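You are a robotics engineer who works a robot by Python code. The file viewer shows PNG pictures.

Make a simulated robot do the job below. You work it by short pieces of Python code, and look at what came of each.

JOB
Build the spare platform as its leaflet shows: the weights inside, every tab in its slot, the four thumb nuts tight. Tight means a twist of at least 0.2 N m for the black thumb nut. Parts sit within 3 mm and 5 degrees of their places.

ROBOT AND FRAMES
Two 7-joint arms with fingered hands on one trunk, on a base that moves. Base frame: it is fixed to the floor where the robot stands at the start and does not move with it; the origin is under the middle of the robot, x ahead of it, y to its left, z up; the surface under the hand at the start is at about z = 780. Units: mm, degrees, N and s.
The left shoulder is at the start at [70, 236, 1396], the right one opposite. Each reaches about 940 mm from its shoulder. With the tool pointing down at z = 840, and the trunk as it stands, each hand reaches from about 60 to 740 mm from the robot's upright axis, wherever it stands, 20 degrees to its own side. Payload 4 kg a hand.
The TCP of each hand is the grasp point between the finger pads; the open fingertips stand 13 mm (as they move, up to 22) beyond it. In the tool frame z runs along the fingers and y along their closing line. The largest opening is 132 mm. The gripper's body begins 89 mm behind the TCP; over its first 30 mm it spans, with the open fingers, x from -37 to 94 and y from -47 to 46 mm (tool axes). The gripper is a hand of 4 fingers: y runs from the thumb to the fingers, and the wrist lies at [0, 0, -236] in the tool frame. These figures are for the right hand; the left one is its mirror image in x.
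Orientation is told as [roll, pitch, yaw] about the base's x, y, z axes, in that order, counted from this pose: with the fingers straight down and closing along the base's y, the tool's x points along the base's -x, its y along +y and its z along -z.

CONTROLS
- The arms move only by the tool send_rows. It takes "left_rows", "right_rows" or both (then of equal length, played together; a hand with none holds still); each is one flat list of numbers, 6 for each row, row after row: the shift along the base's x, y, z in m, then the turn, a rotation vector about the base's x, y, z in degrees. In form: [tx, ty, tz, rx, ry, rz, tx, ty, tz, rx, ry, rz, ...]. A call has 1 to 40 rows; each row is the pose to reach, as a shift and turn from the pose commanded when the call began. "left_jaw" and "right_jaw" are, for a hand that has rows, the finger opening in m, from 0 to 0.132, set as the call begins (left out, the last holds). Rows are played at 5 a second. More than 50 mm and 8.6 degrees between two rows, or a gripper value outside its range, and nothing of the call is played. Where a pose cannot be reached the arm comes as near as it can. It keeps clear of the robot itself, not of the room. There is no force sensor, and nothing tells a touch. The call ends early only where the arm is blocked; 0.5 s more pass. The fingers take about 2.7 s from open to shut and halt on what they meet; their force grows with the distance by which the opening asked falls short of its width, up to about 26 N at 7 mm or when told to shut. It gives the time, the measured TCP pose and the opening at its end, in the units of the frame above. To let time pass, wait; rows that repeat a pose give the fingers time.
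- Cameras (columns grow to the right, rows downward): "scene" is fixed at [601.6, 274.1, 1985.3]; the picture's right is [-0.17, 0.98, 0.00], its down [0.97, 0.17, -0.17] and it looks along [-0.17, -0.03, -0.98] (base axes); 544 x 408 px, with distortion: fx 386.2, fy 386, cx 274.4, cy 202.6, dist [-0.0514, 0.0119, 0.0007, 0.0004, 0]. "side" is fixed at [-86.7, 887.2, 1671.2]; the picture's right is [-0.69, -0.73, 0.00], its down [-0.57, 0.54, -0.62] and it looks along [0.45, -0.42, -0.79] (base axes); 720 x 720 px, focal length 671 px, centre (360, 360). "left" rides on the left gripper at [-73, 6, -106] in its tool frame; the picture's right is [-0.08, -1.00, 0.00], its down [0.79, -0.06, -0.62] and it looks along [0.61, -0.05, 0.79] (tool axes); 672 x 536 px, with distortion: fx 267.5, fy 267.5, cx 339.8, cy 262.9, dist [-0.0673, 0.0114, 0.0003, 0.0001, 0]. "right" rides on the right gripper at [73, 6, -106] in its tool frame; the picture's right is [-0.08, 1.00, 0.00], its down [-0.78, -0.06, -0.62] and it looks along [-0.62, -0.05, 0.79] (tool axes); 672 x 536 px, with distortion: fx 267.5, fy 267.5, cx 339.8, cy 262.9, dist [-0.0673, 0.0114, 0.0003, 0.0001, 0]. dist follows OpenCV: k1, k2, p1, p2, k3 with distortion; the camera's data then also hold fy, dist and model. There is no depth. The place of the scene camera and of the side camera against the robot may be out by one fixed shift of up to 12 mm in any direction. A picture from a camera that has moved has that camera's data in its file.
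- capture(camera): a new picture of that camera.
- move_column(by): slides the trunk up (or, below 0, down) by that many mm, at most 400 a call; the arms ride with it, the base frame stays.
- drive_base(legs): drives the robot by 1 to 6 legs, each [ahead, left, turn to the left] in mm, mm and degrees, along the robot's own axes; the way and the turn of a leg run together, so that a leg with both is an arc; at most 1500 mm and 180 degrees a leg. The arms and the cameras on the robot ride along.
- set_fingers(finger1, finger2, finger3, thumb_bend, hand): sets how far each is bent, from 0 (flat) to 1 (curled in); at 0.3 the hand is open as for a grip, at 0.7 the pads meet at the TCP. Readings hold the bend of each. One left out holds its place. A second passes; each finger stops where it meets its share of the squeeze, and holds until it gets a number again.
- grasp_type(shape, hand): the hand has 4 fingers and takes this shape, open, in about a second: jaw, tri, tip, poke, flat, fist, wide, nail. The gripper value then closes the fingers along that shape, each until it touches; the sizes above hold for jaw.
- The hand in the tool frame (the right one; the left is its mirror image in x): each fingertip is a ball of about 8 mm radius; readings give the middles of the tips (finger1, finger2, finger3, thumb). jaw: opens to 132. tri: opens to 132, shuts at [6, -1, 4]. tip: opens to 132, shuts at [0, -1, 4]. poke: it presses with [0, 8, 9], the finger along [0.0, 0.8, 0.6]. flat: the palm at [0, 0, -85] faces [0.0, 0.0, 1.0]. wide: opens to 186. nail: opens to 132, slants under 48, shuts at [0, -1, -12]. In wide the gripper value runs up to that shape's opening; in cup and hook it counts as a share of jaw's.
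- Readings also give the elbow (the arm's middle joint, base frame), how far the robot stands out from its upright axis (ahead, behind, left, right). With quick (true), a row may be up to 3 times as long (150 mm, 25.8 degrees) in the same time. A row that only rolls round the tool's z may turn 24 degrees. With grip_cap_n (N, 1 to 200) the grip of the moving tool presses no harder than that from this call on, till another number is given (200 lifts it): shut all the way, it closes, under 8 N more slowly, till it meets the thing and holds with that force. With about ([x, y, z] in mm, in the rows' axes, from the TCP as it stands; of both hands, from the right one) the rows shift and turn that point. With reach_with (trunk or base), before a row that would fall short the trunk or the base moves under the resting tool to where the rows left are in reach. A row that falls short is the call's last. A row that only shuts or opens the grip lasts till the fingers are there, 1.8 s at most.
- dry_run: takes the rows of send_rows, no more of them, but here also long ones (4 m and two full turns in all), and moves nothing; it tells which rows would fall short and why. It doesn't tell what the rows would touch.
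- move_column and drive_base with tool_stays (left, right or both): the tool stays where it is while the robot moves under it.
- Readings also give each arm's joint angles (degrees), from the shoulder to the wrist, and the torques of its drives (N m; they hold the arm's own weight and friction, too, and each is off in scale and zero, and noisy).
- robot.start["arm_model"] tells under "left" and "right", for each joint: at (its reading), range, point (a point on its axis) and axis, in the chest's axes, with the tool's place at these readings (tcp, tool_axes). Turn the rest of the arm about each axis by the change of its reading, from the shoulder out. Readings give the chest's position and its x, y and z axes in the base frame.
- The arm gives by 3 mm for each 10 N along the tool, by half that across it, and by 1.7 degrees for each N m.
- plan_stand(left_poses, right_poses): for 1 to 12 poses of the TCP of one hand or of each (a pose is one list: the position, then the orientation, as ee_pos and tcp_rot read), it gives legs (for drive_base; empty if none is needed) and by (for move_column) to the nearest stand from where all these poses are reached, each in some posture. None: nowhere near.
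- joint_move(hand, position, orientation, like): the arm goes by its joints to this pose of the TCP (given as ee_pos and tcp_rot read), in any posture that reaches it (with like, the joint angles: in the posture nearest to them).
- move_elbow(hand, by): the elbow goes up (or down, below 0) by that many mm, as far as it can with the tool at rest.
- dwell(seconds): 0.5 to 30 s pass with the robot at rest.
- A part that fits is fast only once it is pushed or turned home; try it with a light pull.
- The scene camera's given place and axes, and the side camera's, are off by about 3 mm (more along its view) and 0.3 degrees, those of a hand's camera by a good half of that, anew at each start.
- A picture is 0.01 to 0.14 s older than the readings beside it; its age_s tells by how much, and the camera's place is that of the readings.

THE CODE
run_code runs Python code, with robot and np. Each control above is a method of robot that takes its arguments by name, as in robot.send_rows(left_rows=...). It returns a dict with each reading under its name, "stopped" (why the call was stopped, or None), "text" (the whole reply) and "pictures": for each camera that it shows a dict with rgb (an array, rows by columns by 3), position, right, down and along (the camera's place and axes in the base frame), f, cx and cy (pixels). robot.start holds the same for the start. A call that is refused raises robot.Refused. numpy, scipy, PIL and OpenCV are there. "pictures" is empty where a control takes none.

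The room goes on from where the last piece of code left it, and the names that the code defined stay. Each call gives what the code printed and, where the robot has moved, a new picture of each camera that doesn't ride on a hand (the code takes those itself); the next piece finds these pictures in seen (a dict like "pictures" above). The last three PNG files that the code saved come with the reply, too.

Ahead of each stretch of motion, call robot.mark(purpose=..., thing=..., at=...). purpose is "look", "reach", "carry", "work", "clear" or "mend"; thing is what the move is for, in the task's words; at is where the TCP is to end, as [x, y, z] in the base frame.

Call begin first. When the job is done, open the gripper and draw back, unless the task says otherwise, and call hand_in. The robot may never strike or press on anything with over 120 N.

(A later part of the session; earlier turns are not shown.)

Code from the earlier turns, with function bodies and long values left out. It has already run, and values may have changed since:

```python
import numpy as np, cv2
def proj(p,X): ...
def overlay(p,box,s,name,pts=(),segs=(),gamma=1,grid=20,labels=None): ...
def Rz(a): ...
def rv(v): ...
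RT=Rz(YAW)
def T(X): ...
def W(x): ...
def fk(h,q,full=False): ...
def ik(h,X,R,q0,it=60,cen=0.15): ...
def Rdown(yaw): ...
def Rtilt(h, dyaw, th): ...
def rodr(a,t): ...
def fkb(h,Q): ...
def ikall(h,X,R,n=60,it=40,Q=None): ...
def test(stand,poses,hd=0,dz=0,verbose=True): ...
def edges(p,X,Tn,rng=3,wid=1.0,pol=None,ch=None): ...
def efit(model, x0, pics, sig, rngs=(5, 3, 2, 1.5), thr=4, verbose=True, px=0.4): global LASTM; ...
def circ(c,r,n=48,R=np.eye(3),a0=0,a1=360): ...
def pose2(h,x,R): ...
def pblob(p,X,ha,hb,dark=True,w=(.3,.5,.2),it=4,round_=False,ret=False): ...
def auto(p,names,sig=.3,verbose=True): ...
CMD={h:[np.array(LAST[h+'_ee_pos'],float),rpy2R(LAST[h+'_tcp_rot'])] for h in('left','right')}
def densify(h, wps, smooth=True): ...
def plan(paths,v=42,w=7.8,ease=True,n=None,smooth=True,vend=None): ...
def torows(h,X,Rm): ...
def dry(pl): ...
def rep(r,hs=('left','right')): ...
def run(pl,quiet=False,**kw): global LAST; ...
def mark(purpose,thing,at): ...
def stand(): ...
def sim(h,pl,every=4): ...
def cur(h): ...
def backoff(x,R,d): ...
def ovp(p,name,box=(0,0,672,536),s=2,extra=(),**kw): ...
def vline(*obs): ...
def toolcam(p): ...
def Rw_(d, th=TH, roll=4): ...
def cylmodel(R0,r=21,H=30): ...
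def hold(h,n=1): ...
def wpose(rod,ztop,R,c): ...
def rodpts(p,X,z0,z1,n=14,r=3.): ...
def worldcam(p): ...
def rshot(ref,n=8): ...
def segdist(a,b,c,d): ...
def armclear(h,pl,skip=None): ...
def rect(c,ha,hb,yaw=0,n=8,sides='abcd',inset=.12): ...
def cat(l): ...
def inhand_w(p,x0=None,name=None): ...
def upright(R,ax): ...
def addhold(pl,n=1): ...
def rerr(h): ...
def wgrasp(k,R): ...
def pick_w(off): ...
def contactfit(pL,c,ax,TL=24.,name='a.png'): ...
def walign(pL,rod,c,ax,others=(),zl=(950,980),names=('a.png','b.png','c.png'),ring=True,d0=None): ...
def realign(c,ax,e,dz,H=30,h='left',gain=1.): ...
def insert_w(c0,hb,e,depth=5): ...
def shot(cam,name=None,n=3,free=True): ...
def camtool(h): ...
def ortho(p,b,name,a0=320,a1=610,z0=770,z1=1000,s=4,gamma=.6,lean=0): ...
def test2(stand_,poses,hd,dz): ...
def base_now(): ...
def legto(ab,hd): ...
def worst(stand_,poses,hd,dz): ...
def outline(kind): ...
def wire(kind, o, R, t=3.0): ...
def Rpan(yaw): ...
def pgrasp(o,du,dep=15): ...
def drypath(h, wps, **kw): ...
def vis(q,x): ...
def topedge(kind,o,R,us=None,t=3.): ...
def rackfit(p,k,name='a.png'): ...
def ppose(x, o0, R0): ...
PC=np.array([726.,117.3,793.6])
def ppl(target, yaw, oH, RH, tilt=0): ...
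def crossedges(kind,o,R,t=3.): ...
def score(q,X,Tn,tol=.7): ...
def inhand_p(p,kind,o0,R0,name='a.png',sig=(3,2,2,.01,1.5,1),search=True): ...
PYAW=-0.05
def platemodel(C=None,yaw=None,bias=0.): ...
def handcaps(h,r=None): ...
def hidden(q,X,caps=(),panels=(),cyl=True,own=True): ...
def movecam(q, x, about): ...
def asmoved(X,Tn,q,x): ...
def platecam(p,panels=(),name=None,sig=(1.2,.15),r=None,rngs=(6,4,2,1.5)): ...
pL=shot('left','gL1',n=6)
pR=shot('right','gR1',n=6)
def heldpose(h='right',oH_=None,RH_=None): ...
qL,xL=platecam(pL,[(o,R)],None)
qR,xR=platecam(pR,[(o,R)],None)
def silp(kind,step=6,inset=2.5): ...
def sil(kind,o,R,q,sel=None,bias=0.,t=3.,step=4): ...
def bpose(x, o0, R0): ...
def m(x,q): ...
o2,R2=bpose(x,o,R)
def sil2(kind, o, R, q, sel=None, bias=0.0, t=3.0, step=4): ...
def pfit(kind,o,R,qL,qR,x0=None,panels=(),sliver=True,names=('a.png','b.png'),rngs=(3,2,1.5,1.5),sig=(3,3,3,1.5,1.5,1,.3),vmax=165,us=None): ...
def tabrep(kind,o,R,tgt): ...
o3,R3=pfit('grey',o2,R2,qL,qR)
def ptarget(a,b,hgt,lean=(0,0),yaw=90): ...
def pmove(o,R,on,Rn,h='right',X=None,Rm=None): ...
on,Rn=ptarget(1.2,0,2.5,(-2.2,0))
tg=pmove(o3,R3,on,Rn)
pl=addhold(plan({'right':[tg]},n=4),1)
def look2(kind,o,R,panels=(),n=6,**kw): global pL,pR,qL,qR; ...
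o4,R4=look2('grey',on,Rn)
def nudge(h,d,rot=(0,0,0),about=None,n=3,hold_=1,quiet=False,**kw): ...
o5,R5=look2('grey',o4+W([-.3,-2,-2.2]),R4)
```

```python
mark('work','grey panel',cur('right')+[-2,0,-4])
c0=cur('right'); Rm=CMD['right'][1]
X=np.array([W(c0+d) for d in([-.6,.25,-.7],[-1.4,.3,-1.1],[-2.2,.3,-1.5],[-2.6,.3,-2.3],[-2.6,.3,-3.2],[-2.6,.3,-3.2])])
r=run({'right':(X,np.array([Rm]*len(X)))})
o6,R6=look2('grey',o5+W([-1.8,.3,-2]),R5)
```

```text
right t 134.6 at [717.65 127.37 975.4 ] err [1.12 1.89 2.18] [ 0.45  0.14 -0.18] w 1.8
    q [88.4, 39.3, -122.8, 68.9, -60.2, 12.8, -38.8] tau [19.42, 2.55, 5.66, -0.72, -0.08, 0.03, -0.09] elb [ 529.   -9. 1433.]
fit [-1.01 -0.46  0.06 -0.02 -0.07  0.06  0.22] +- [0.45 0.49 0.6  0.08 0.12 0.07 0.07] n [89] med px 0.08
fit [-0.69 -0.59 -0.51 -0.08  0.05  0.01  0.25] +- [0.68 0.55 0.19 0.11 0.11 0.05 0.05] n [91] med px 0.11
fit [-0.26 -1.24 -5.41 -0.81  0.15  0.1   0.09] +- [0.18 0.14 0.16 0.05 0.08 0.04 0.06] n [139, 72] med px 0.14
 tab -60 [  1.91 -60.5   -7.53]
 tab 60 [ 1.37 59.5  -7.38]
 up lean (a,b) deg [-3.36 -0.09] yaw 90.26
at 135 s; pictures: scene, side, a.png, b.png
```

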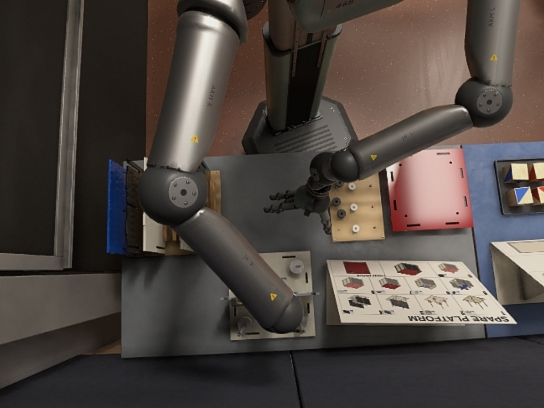

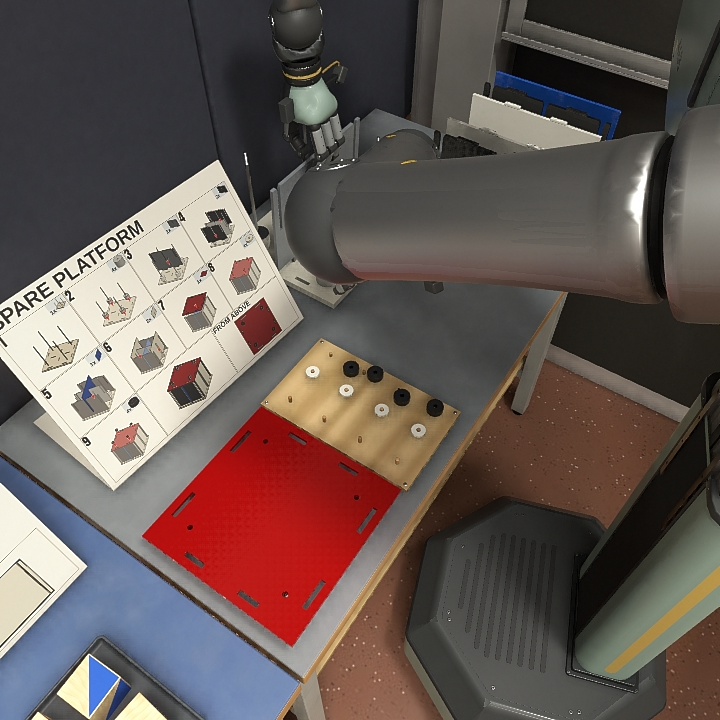

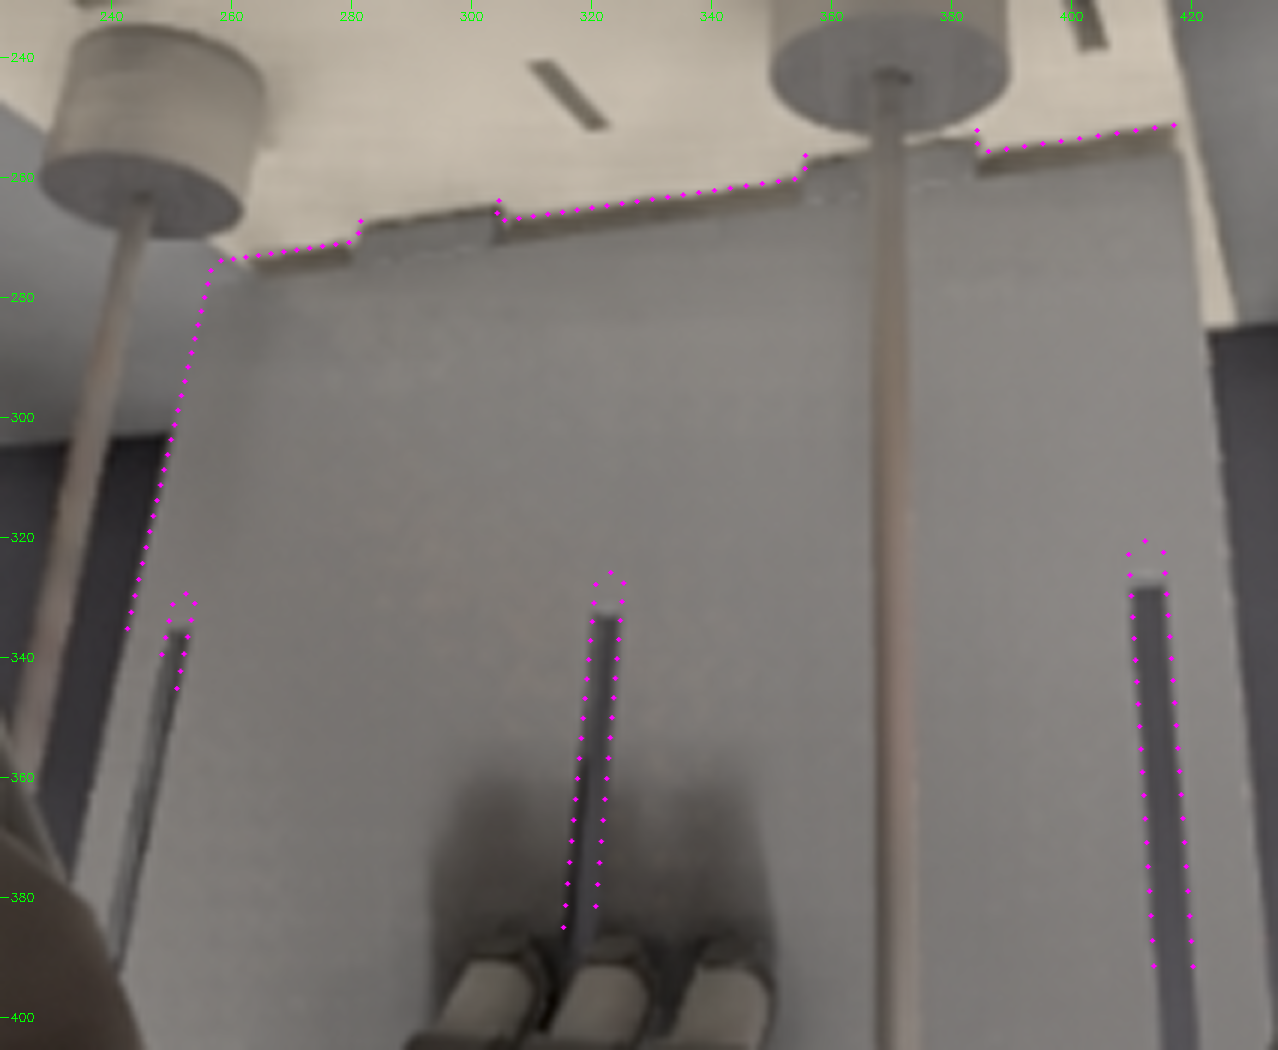

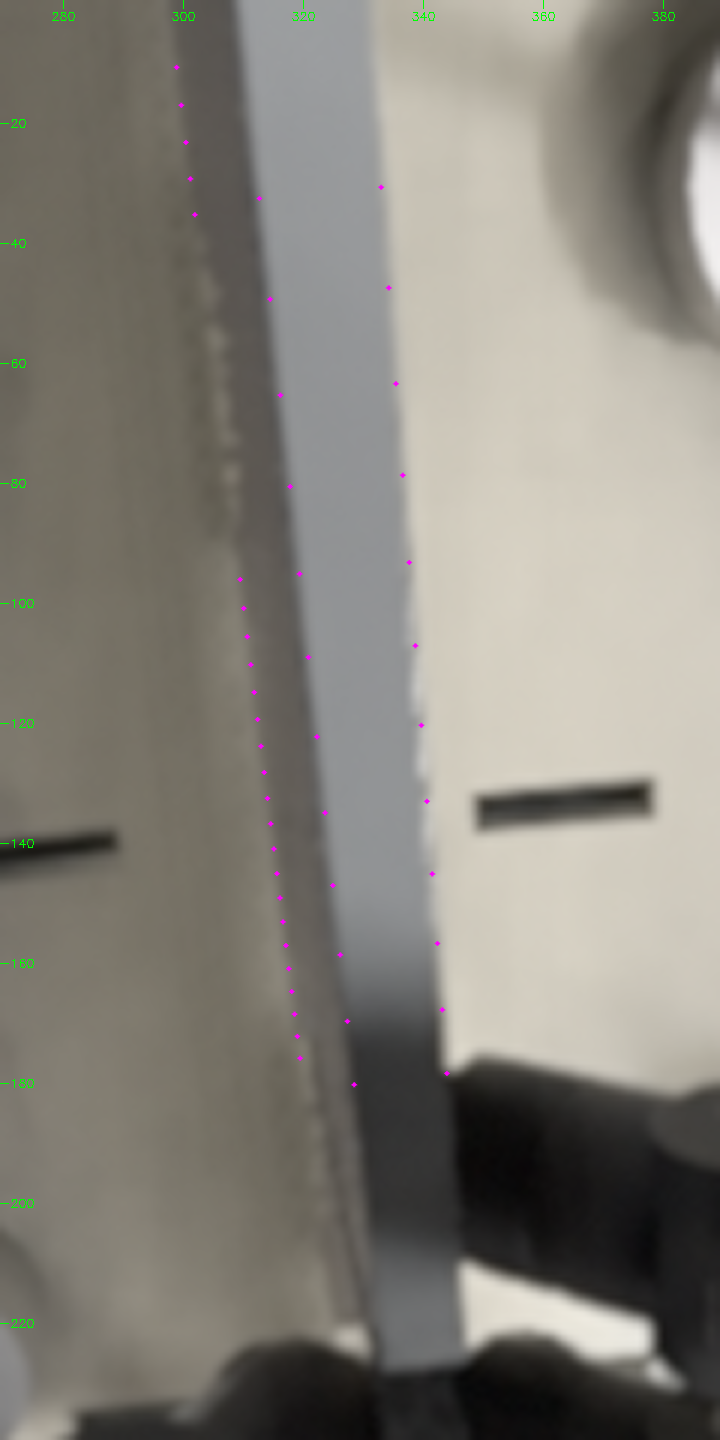

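```python
def pfit(kind,o,R,qL,qR,x0=None,panels=(),sliver=True,names=('a.png','b.png'),rngs=(2.5,2,1.5,1.2),sig=(3,3,3,1.5,1.5,1,.3),vmax=200,us=None,zs=(-2,0,2),polL=1):
    caps=handcaps('left')+handcaps('right'); P,D,N=silp(kind,4); zt=PC[2]
    X,Tn=sil2(kind,o,R,qL); c=(qL['position']-o)@R; vis=((c[[0,2]]-P)*N).sum(1)>0
    selL=~hidden(qL,X,caps,panels)&(P[:,1]<vmax)&(X[:,2]>zt+2.5)&(~vis|(np.abs(P[:,0])<120)|(P[:,1]>170))&~((P[:,1]>170)&(np.abs(D[:,0])<.9))
    # polarity for the shoulder edges: the panel is brighter (polL=1) or darker (-1) than the shadow under it
    X,Tn=sil2(kind,o,R,qL,selL); uv=proj(qL,X); t=proj(qL,X+.05*Tn)-uv; nn=np.c_[-t[:,1],t[:,0]]
    inw=proj(qL,X-.05*np.c_[N[selL,0],0*N[selL,0],N[selL,1]]@R.T)-uv; pol=np.sign((nn*inw).sum(1))*polL
    sh=(P[selL,1]<=0)&(np.abs(D[selL,0])>.9)
    X,Tn=sil2(kind,o,R,qR); selR=(P[:,1]<=0)&(np.abs(D[:,0])>.9)&(P[:,0]<45)&(proj(qR,X)[:,1]>4)&(X[:,2]>zt-1.5)
    us=np.r_[np.linspace(-68,-22,12),np.linspace(30,100,12)] if us is None else us
    qL2=dict(qL)
    def m(x,q):
        o_,R_=bpose(x,o,R)
        if q is qL: X,Tn=sil2(kind,o_,R_,q,selL,x[6]); return X[~sh],Tn[~sh]
        if q is qL2: X,Tn=sil2(kind,o_,R_,q,selL,x[6]); return X[sh],Tn[sh],pol[sh]
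        l=[topedge(kind,o_,R_,us,t=3.05)]
        if sliver: l.append(sil2(kind,o_,R_,q,selR))
        return cat(l)
    x=efit(m,np.zeros(7) if x0 is None else x0,[qL,qL2,qR],sig,rngs=rngs,thr=2)
    o2,R2=bpose(x,o,R)
    if names:
        uv=proj(qL,np.vstack([m(x,qL)[0],m(x,qL2)[0]])); lo=np.clip(uv.min(0)-20,0,None).astype(int); hi=np.minimum(uv.max(0)+15,[672,536]).astype(int)
        overlay(qL,(*lo,*hi),int(min(8,1400/(hi-lo).max())),names[0],pts=uv,gamma=.7)
        if len(names)>1: overlay(qR,(270,0,390,240),6,names[1],pts=proj(qR,m(x,qR)[0]),gamma=.7)
    return o2,R2
o6,R6=pfit('grey',*ptarget(1.5,-.5,0,(-3.2,0)),qL,qR,names=('a.png',)); tabrep('grey',o6,R6,None)
def slotview(q,a,bs=(-60,60),name='b.png',o=None,R=None,kind='grey',hb=20.5,ha=3.3):
    Rp_=RT@Rz(PYAW); segs=[];pts=[]
    for b in bs:
        C=np.array([[a-ha,b-hb,0],[a-ha,b+hb,0],[a+ha,b+hb,0],[a+ha,b-hb,0]]); pts+=list(proj(q,W(PC)+C@Rp_.T))
    uv=np.array(pts); lo=(uv.min(0)-[8,10]).astype(int); hi=(uv.max(0)+[8,12]).astype(int)
    overlay(q,(*lo,*hi),int(1500/(hi-lo).max()),name,pts=pts,gamma=.7)
slotview(qL,0)
```

```text
fit [-0.51  0.07 -0.63 -0.08  0.09  0.22  0.07] +- [0.18 0.13 0.17 0.04 0.08 0.04 0.06] n [107, 37, 78] med px 0.11
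 tab -60 [  1.71 -61.03  -0.53]
 tab 60 [ 1.25 58.97 -0.75]
 up lean (a,b) deg [-3.27  0.09] yaw 90.22
at 135 s; pictures: a.png, b.png
```

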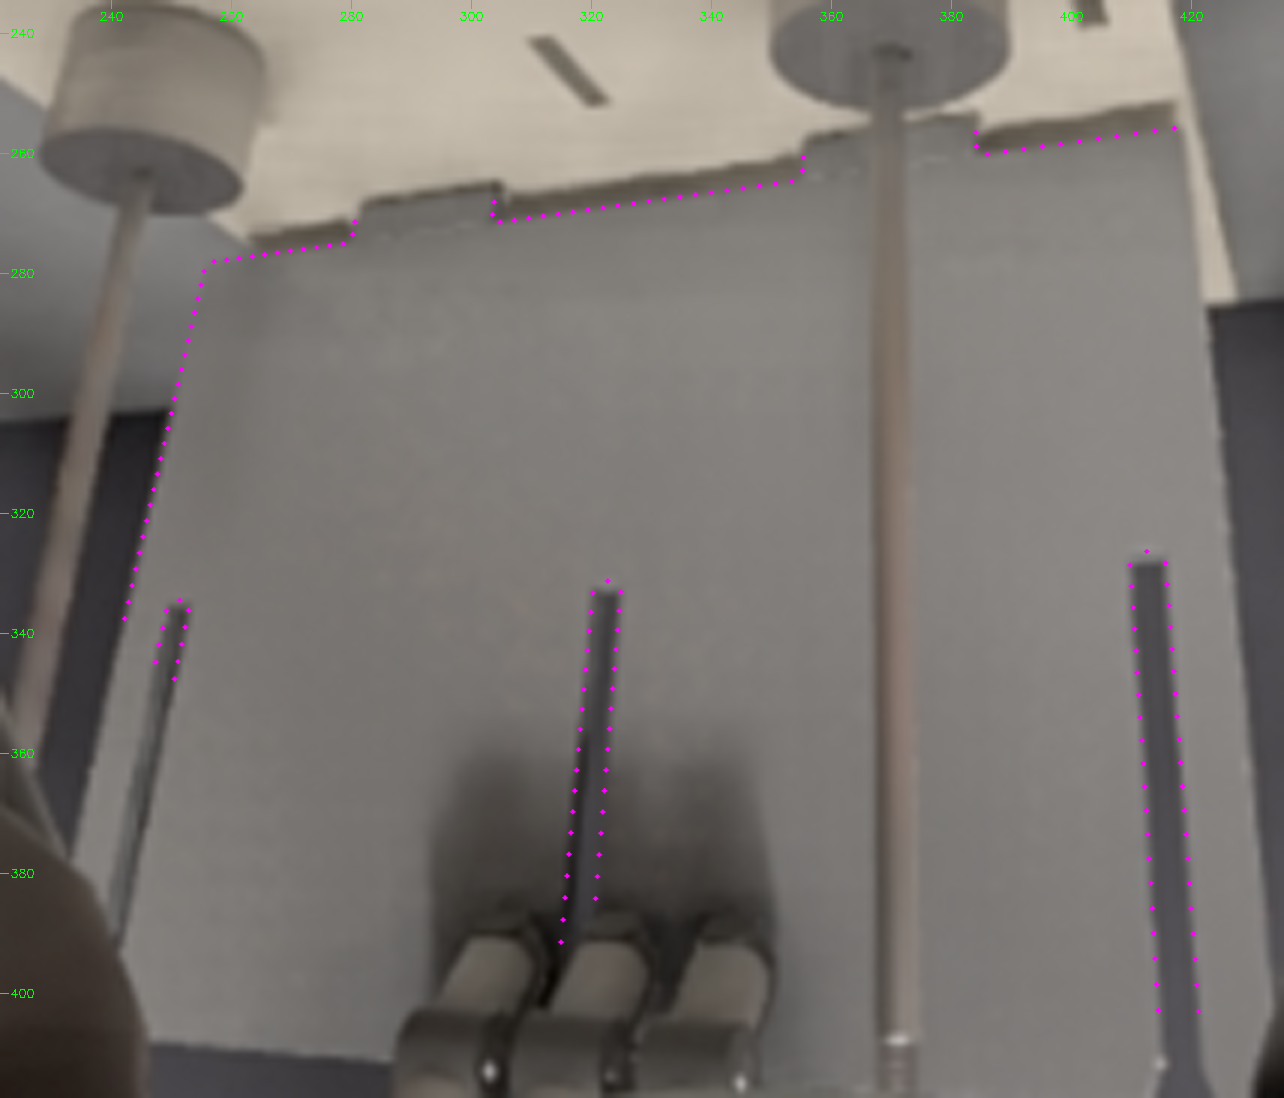

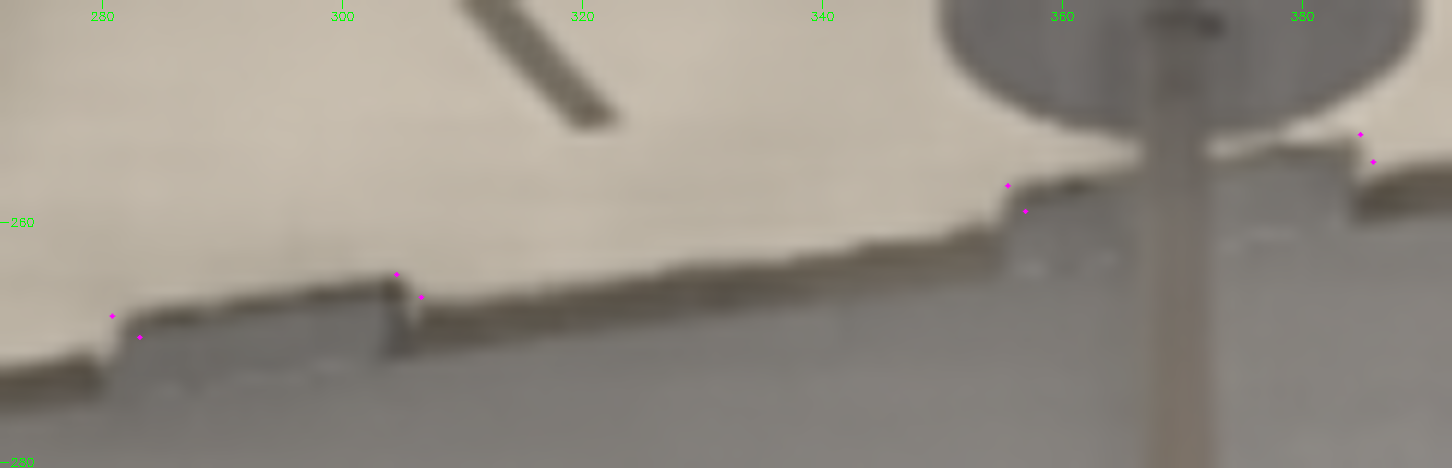

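```python
r=nudge('right',[-.2,.3,3.0],n=3)
o7,R7=look2('grey',*ptarget(0,-.3,0,(-2.8,0)),names=('a.png',)); slotview(qL,0)
```

```text
right t 135.5 at [717.54 126.88 975.9 ] err [ 1.21  1.1  -0.32] [ 0.25  0.14 -0.08] w 1.8
    q [88.6, 39.4, -122.8, 69.1, -60.4, 12.7, -38.8] tau [22.72, 2.61, 6.28, 0.01, -0.27, 0.06, 0.03] elb [ 529.   -9. 1433.]
fit [-1.07 -0.47  0.18 -0.08 -0.06  0.13  0.22] +- [0.45 0.55 0.6  0.08 0.11 0.08 0.07] n [89] med px 0.09
fit [-0.93 -0.42 -0.46 -0.04  0.08 -0.02  0.25] +- [0.73 0.53 0.19 0.1  0.12 0.05 0.05] n [92] med px 0.11
fit [ 0.04  1.38 -0.31  0.38 -0.35  0.24  0.07] +- [0.19 0.12 0.18 0.04 0.08 0.04 0.06] n [108, 37, 75] med px 0.1
 tab -60 [ -1.18 -60.19  -0.73]
 tab 60 [-1.71 59.81 -0.04]
 up lean (a,b) deg [-2.42 -0.34] yaw 90.26
at 136 s; pictures: scene, side, a.png, b.png
```

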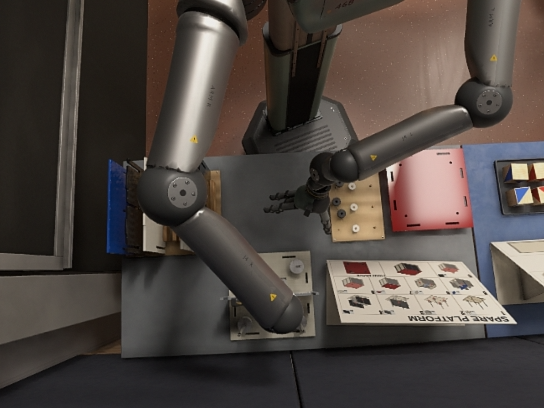

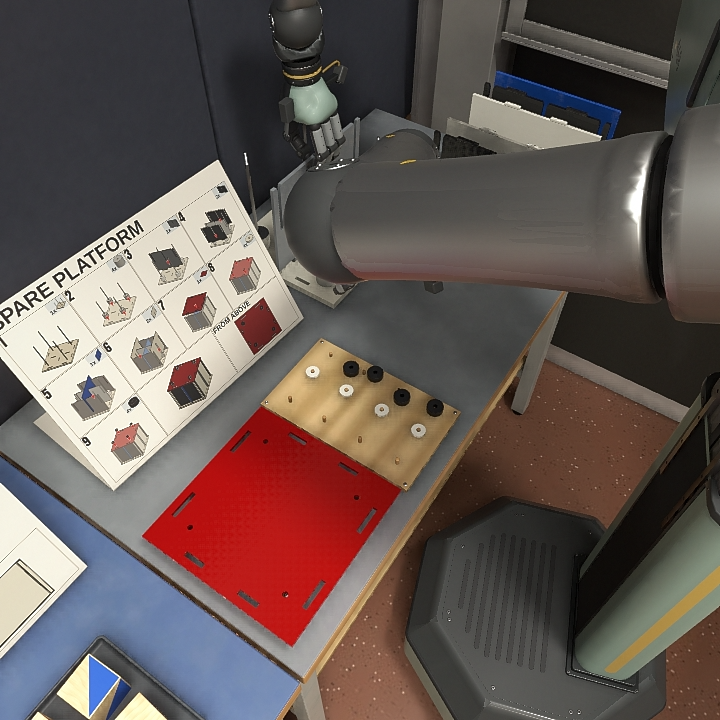

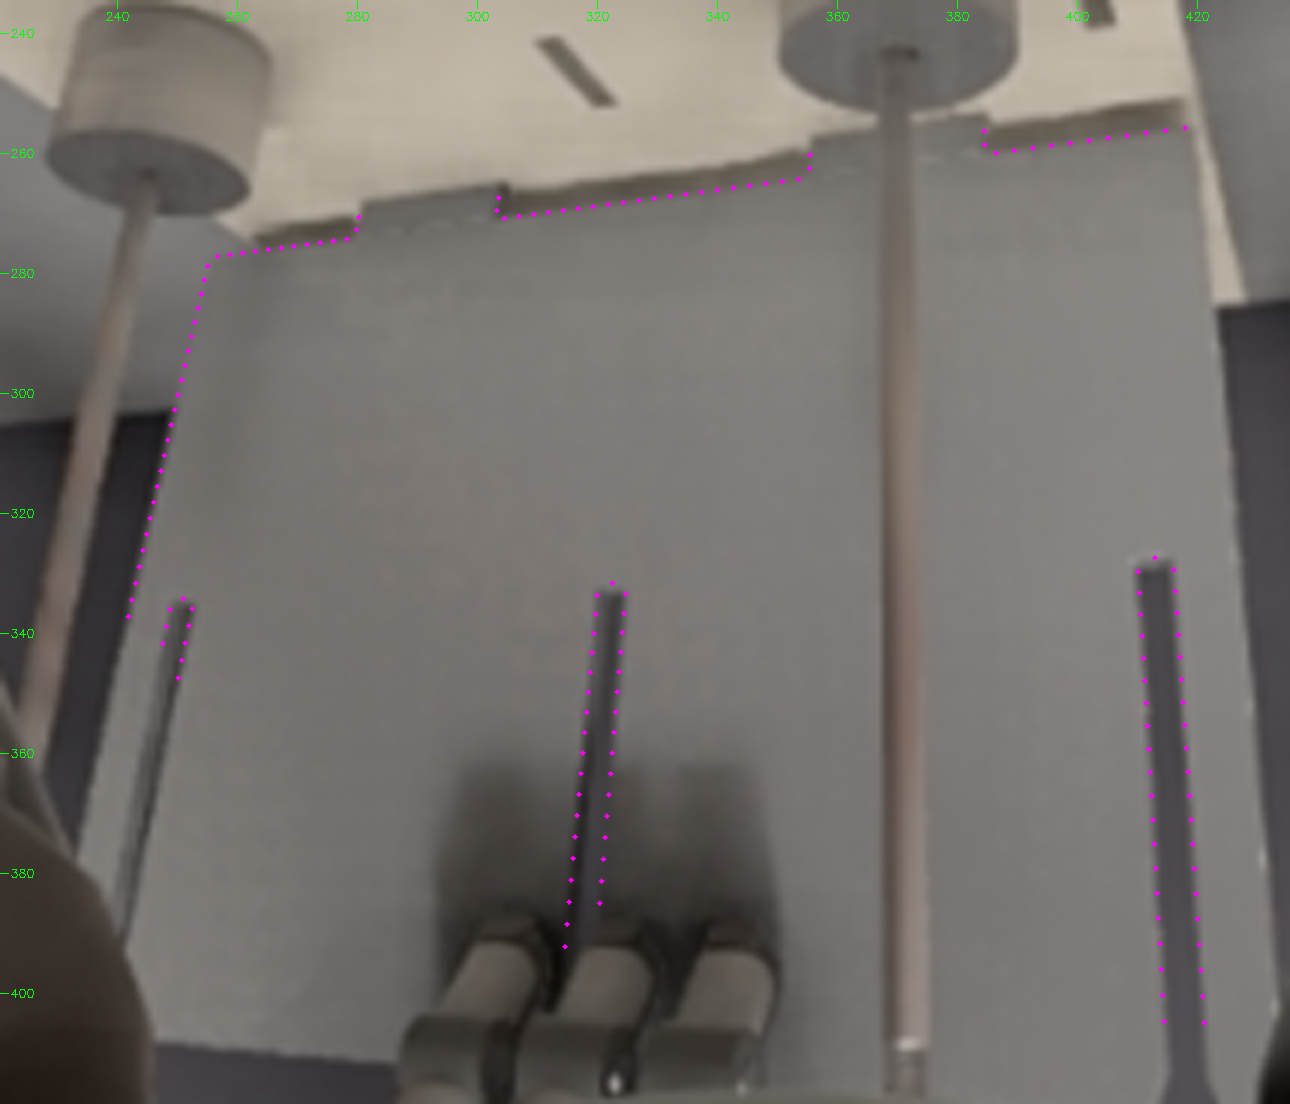

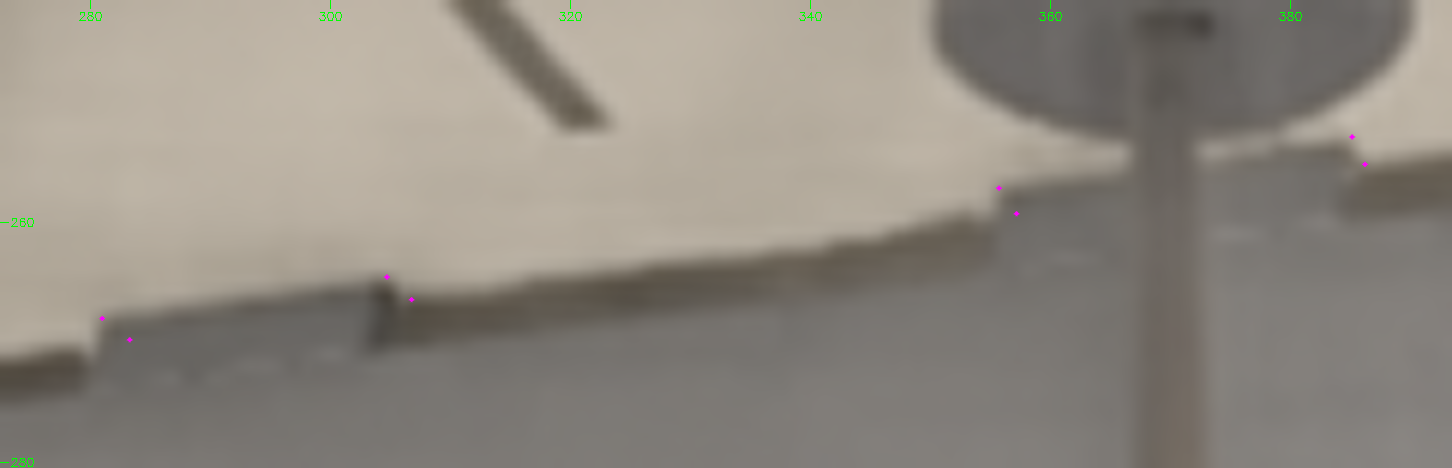

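```python
r=nudge('right',[1.4,0,0],n=2)
o8,R8=look2('grey',*ptarget(0,-.2,0,(-2.4,-.3)),names=('a.png',)); slotview(qL,0)
```

```text
right t 136.2 at [717.29 127.14 975.1 ] err [-0.44  1.36 -1.12] [ 0.35  0.14 -0.18] w 1.8
    q [88.6, 39.3, -122.8, 68.8, -60.5, 12.9, -38.8] tau [22.34, 1.23, 6.78, -0.28, -0.27, 0.03, 0.02] elb [ 529.   -9. 1433.]
fit [-1.   -0.37  0.2  -0.09 -0.06  0.12  0.22] +- [0.45 0.53 0.6  0.08 0.12 0.08 0.07] n [89] med px 0.08
fit [-0.69 -0.66  0.07 -0.04  0.11 -0.03  0.24] +- [0.75 0.55 0.19 0.1  0.13 0.05 0.05] n [90] med px 0.11
fit [ 0.85  0.22  0.33 -0.12 -0.12  0.13  0.09] +- [0.17 0.12 0.17 0.04 0.08 0.04 0.06] n [109, 37, 69] med px 0.11
 tab -60 [ -0.06 -59.33  -0.11]
 tab 60 [-0.36 60.67  0.75]
 up lean (a,b) deg [-2.52 -0.42] yaw 90.14
at 136 s; pictures: scene, side, a.png, b.png
```

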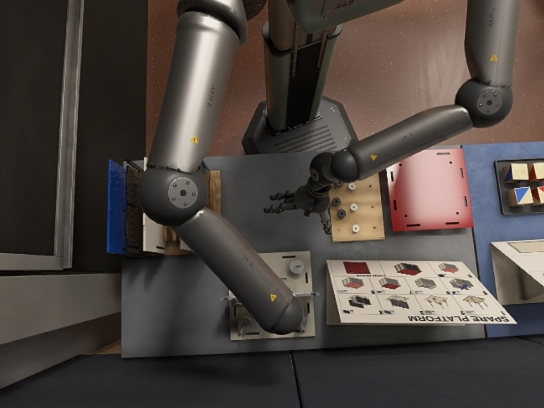

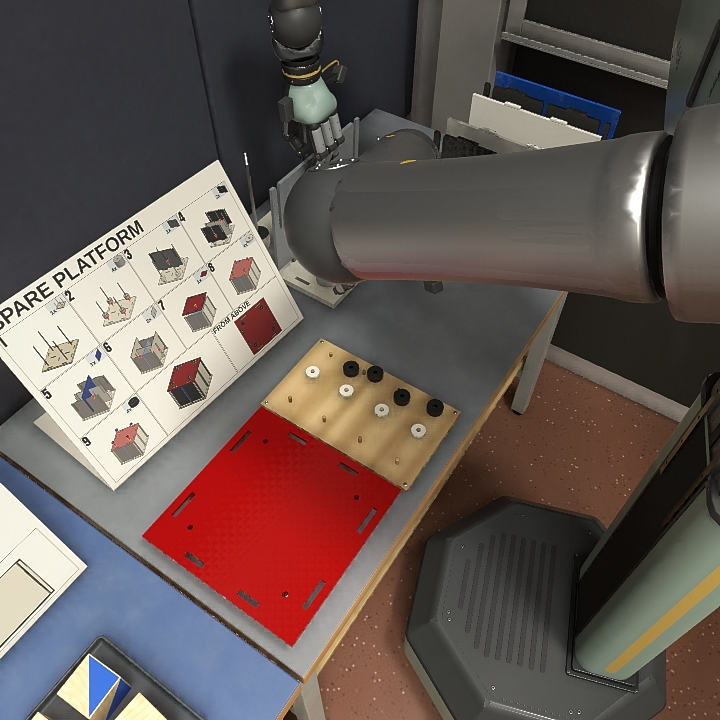

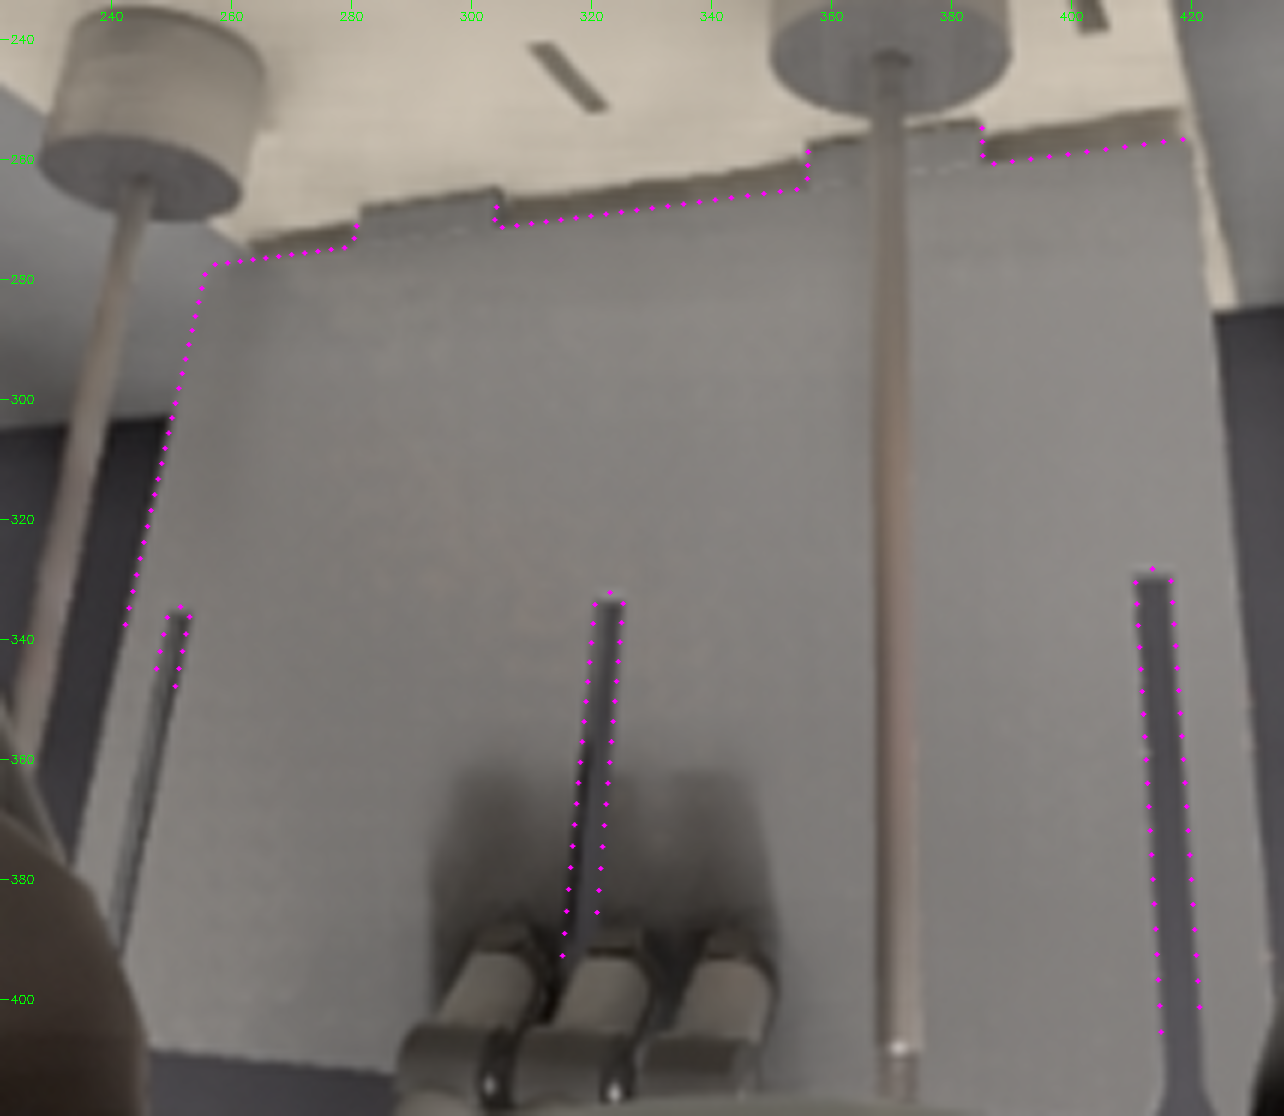

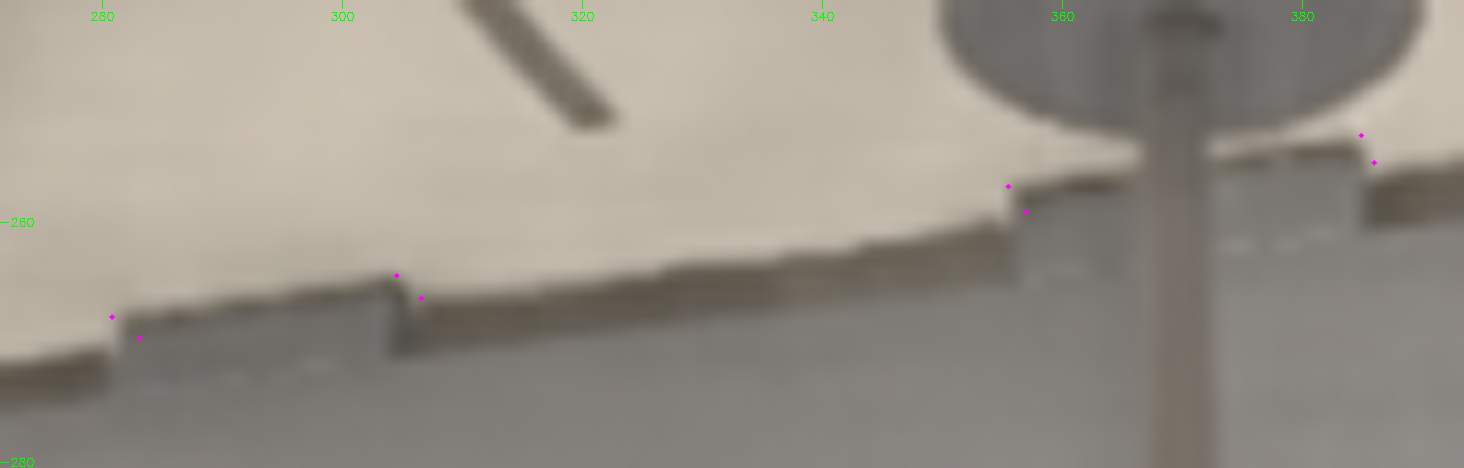

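```python
def rows(h,ds,**kw):
    c0=cur(h); Rm=CMD[h][1]; X=np.array([W(c0+np.asarray(d,float)) for d in ds]); return run({h:(X,np.array([Rm]*len(X)))},**kw)
r=rows('right',[[.15,-.5,0],[.15,-.5,-.4],[.15,-.5,-1.2],[.15,-.5,-2.2],[.15,-.5,-3.2],[.15,-.5,-3.2]])
o9,R9=look2('grey',*ptarget(0,0,-1.5,(-2.5,-.3)),names=('a.png',)); slotview(qL,0)
```

```text
right t 137.5 at [717.86 127.84 972.7 ] err [-0.02  2.55 -0.32] [ 0.35  0.24 -0.19] w 1.8
    q [88.2, 39.1, -122.8, 68.3, -60.2, 13.0, -39.0] tau [22.29, 1.44, 6.78, -0.26, -0.18, 0.0, 0.11] elb [ 530.   -8. 1432.]
fit [-1.01 -0.41  0.18 -0.08 -0.06  0.12  0.23] +- [0.46 0.54 0.6  0.08 0.12 0.08 0.07] n [89] med px 0.09
fit [-0.47 -1.03 -1.08 -0.05  0.02 -0.02  0.25] +- [0.63 0.55 0.19 0.11 0.11 0.05 0.05] n [90] med px 0.11
fit [ 0.18  0.05 -1.44 -0.   -0.1   0.19  0.09] +- [0.19 0.16 0.18 0.05 0.08 0.04 0.06] n [109, 38, 66] med px 0.11
 tab -60 [  0.23 -59.79  -3.35]
 tab 60 [-0.19 60.21 -2.52]
 up lean (a,b) deg [-2.5 -0.4] yaw 90.2
at 138 s; pictures: scene, side, a.png, b.png
```

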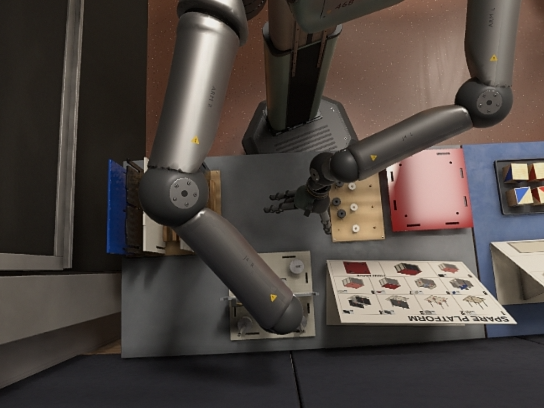

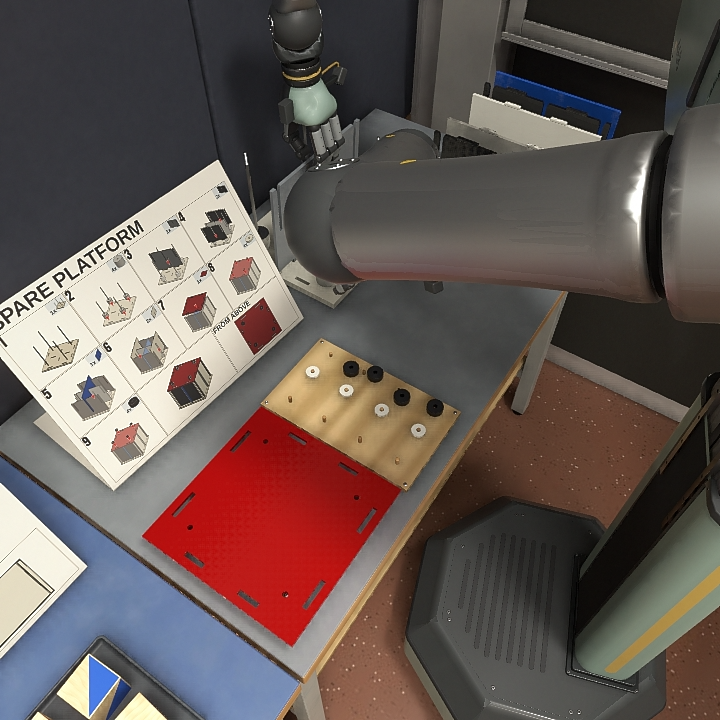

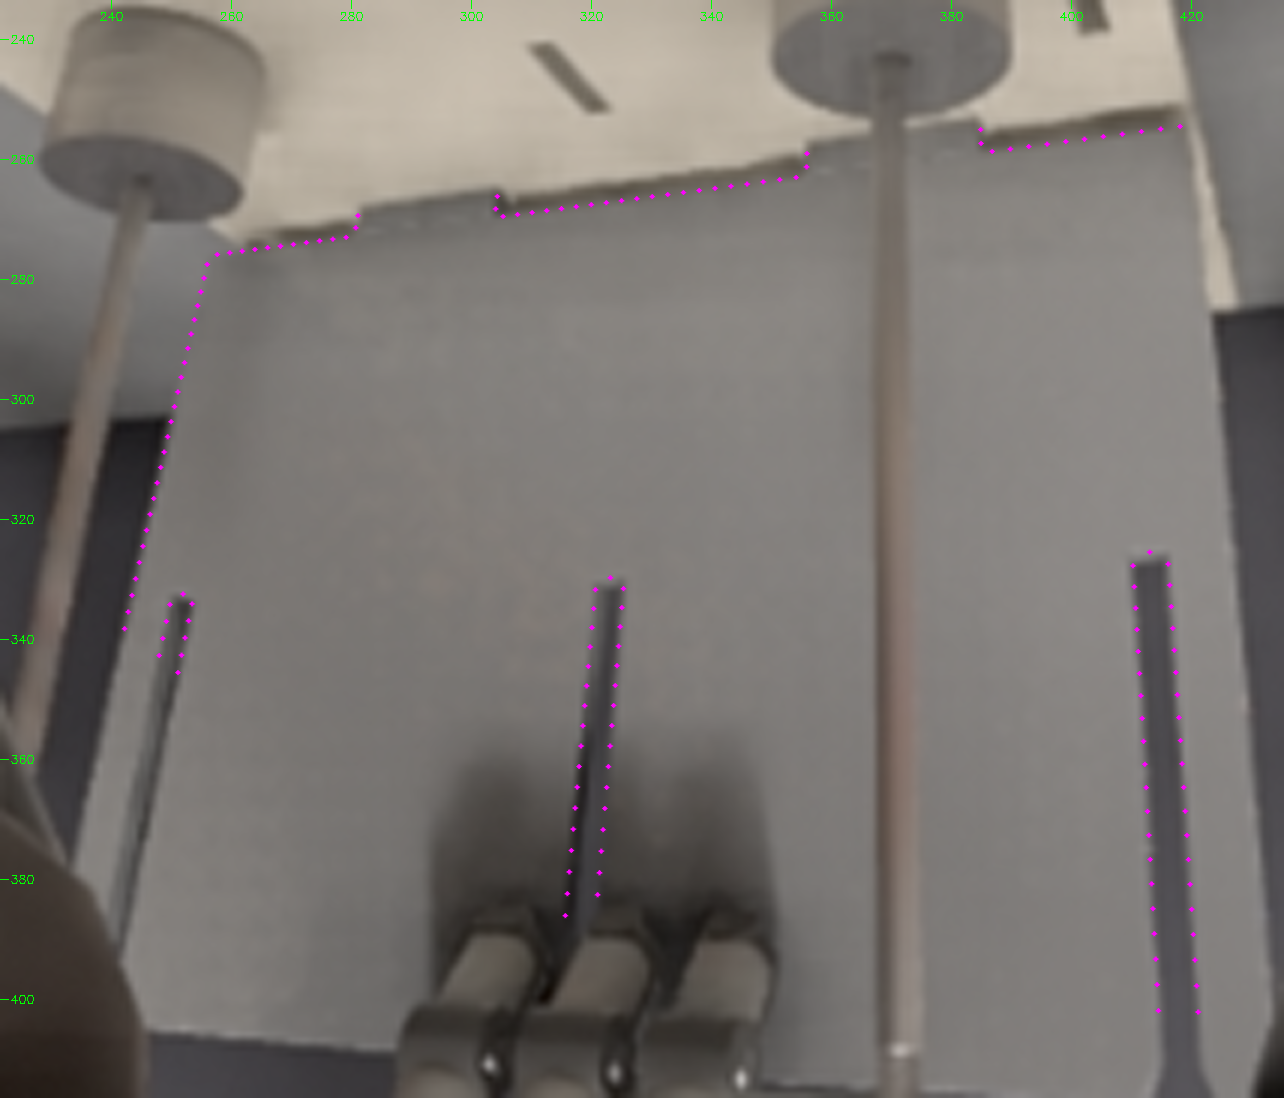

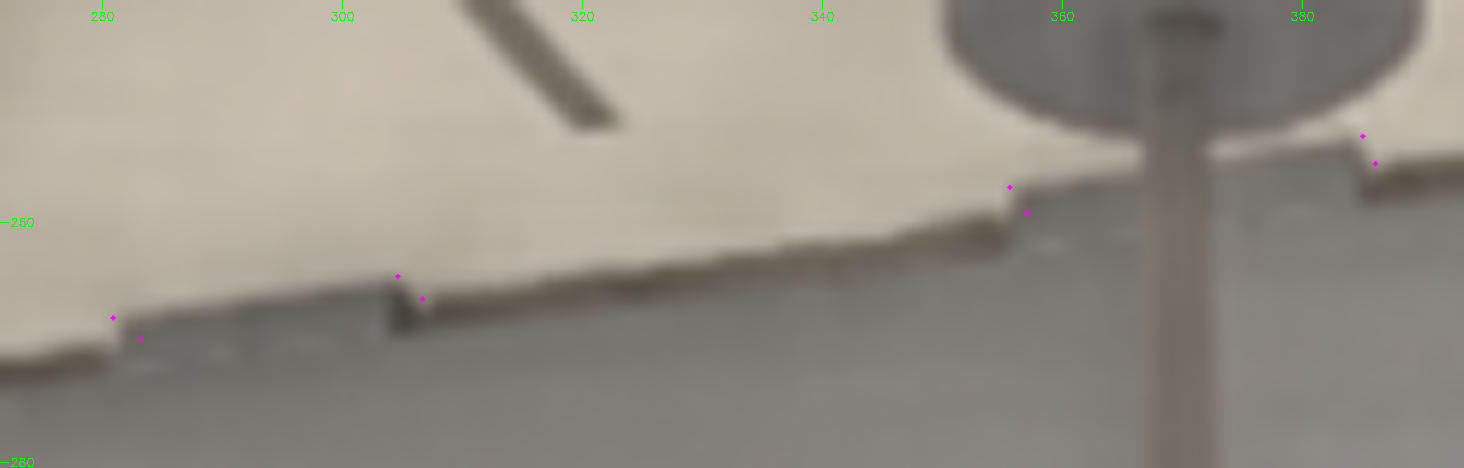

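```python
oa,Ra=ptarget(0,0,-5.5,(-1.0,0)); ob,Rb_=ptarget(0,0,-14.0,(0,0))
t1=pmove(o9,R9,oa,Ra); t2=pmove(o9,R9,ob,Rb_)
mark('work','grey panel',t2[0])
r=run(addhold(plan({'right':[t1,t2]},n=6),1))
o10,R10=look2('grey',*ptarget(0,0,-12,(0,0)),names=('a.png',),sliver=False); slotview(qL,0)
```

```text
right t 139.0 at [725.79 127.98 964.2 ] err [-0.08  1.63  2.12] [ 0.24 -0.37 -0.03] w 1.8
    q [86.4, 35.1, -123.8, 60.8, -61.0, 17.4, -41.6] tau [21.05, 2.48, 5.24, -1.17, -0.34, 0.04, -0.05] elb [ 529.   16. 1420.]
fit [-0.97 -0.37  0.2   0.01 -0.07  0.1   0.21] +- [0.46 0.53 0.6  0.08 0.12 0.08 0.07] n [88] med px 0.08
fit [-0.91 -0.78 -0.49 -0.04  0.16  0.05  0.27] +- [0.8  0.53 0.18 0.11 0.14 0.05 0.05] n [92] med px 0.13
fit [-0.04 -0.45  1.89 -0.16 -0.02  0.01  0.15] +- [0.19 0.41 0.11 0.13 0.07 0.04 0.06] n [136, 0, 44] med px 0.12
 tab -60 [  0.5  -60.04 -10.13]
 tab 60 [  0.47  59.96 -10.08]
 up lean (a,b) deg [-0.16 -0.03] yaw 90.01
at 139 s; pictures: scene, side, a.png, b.png
```

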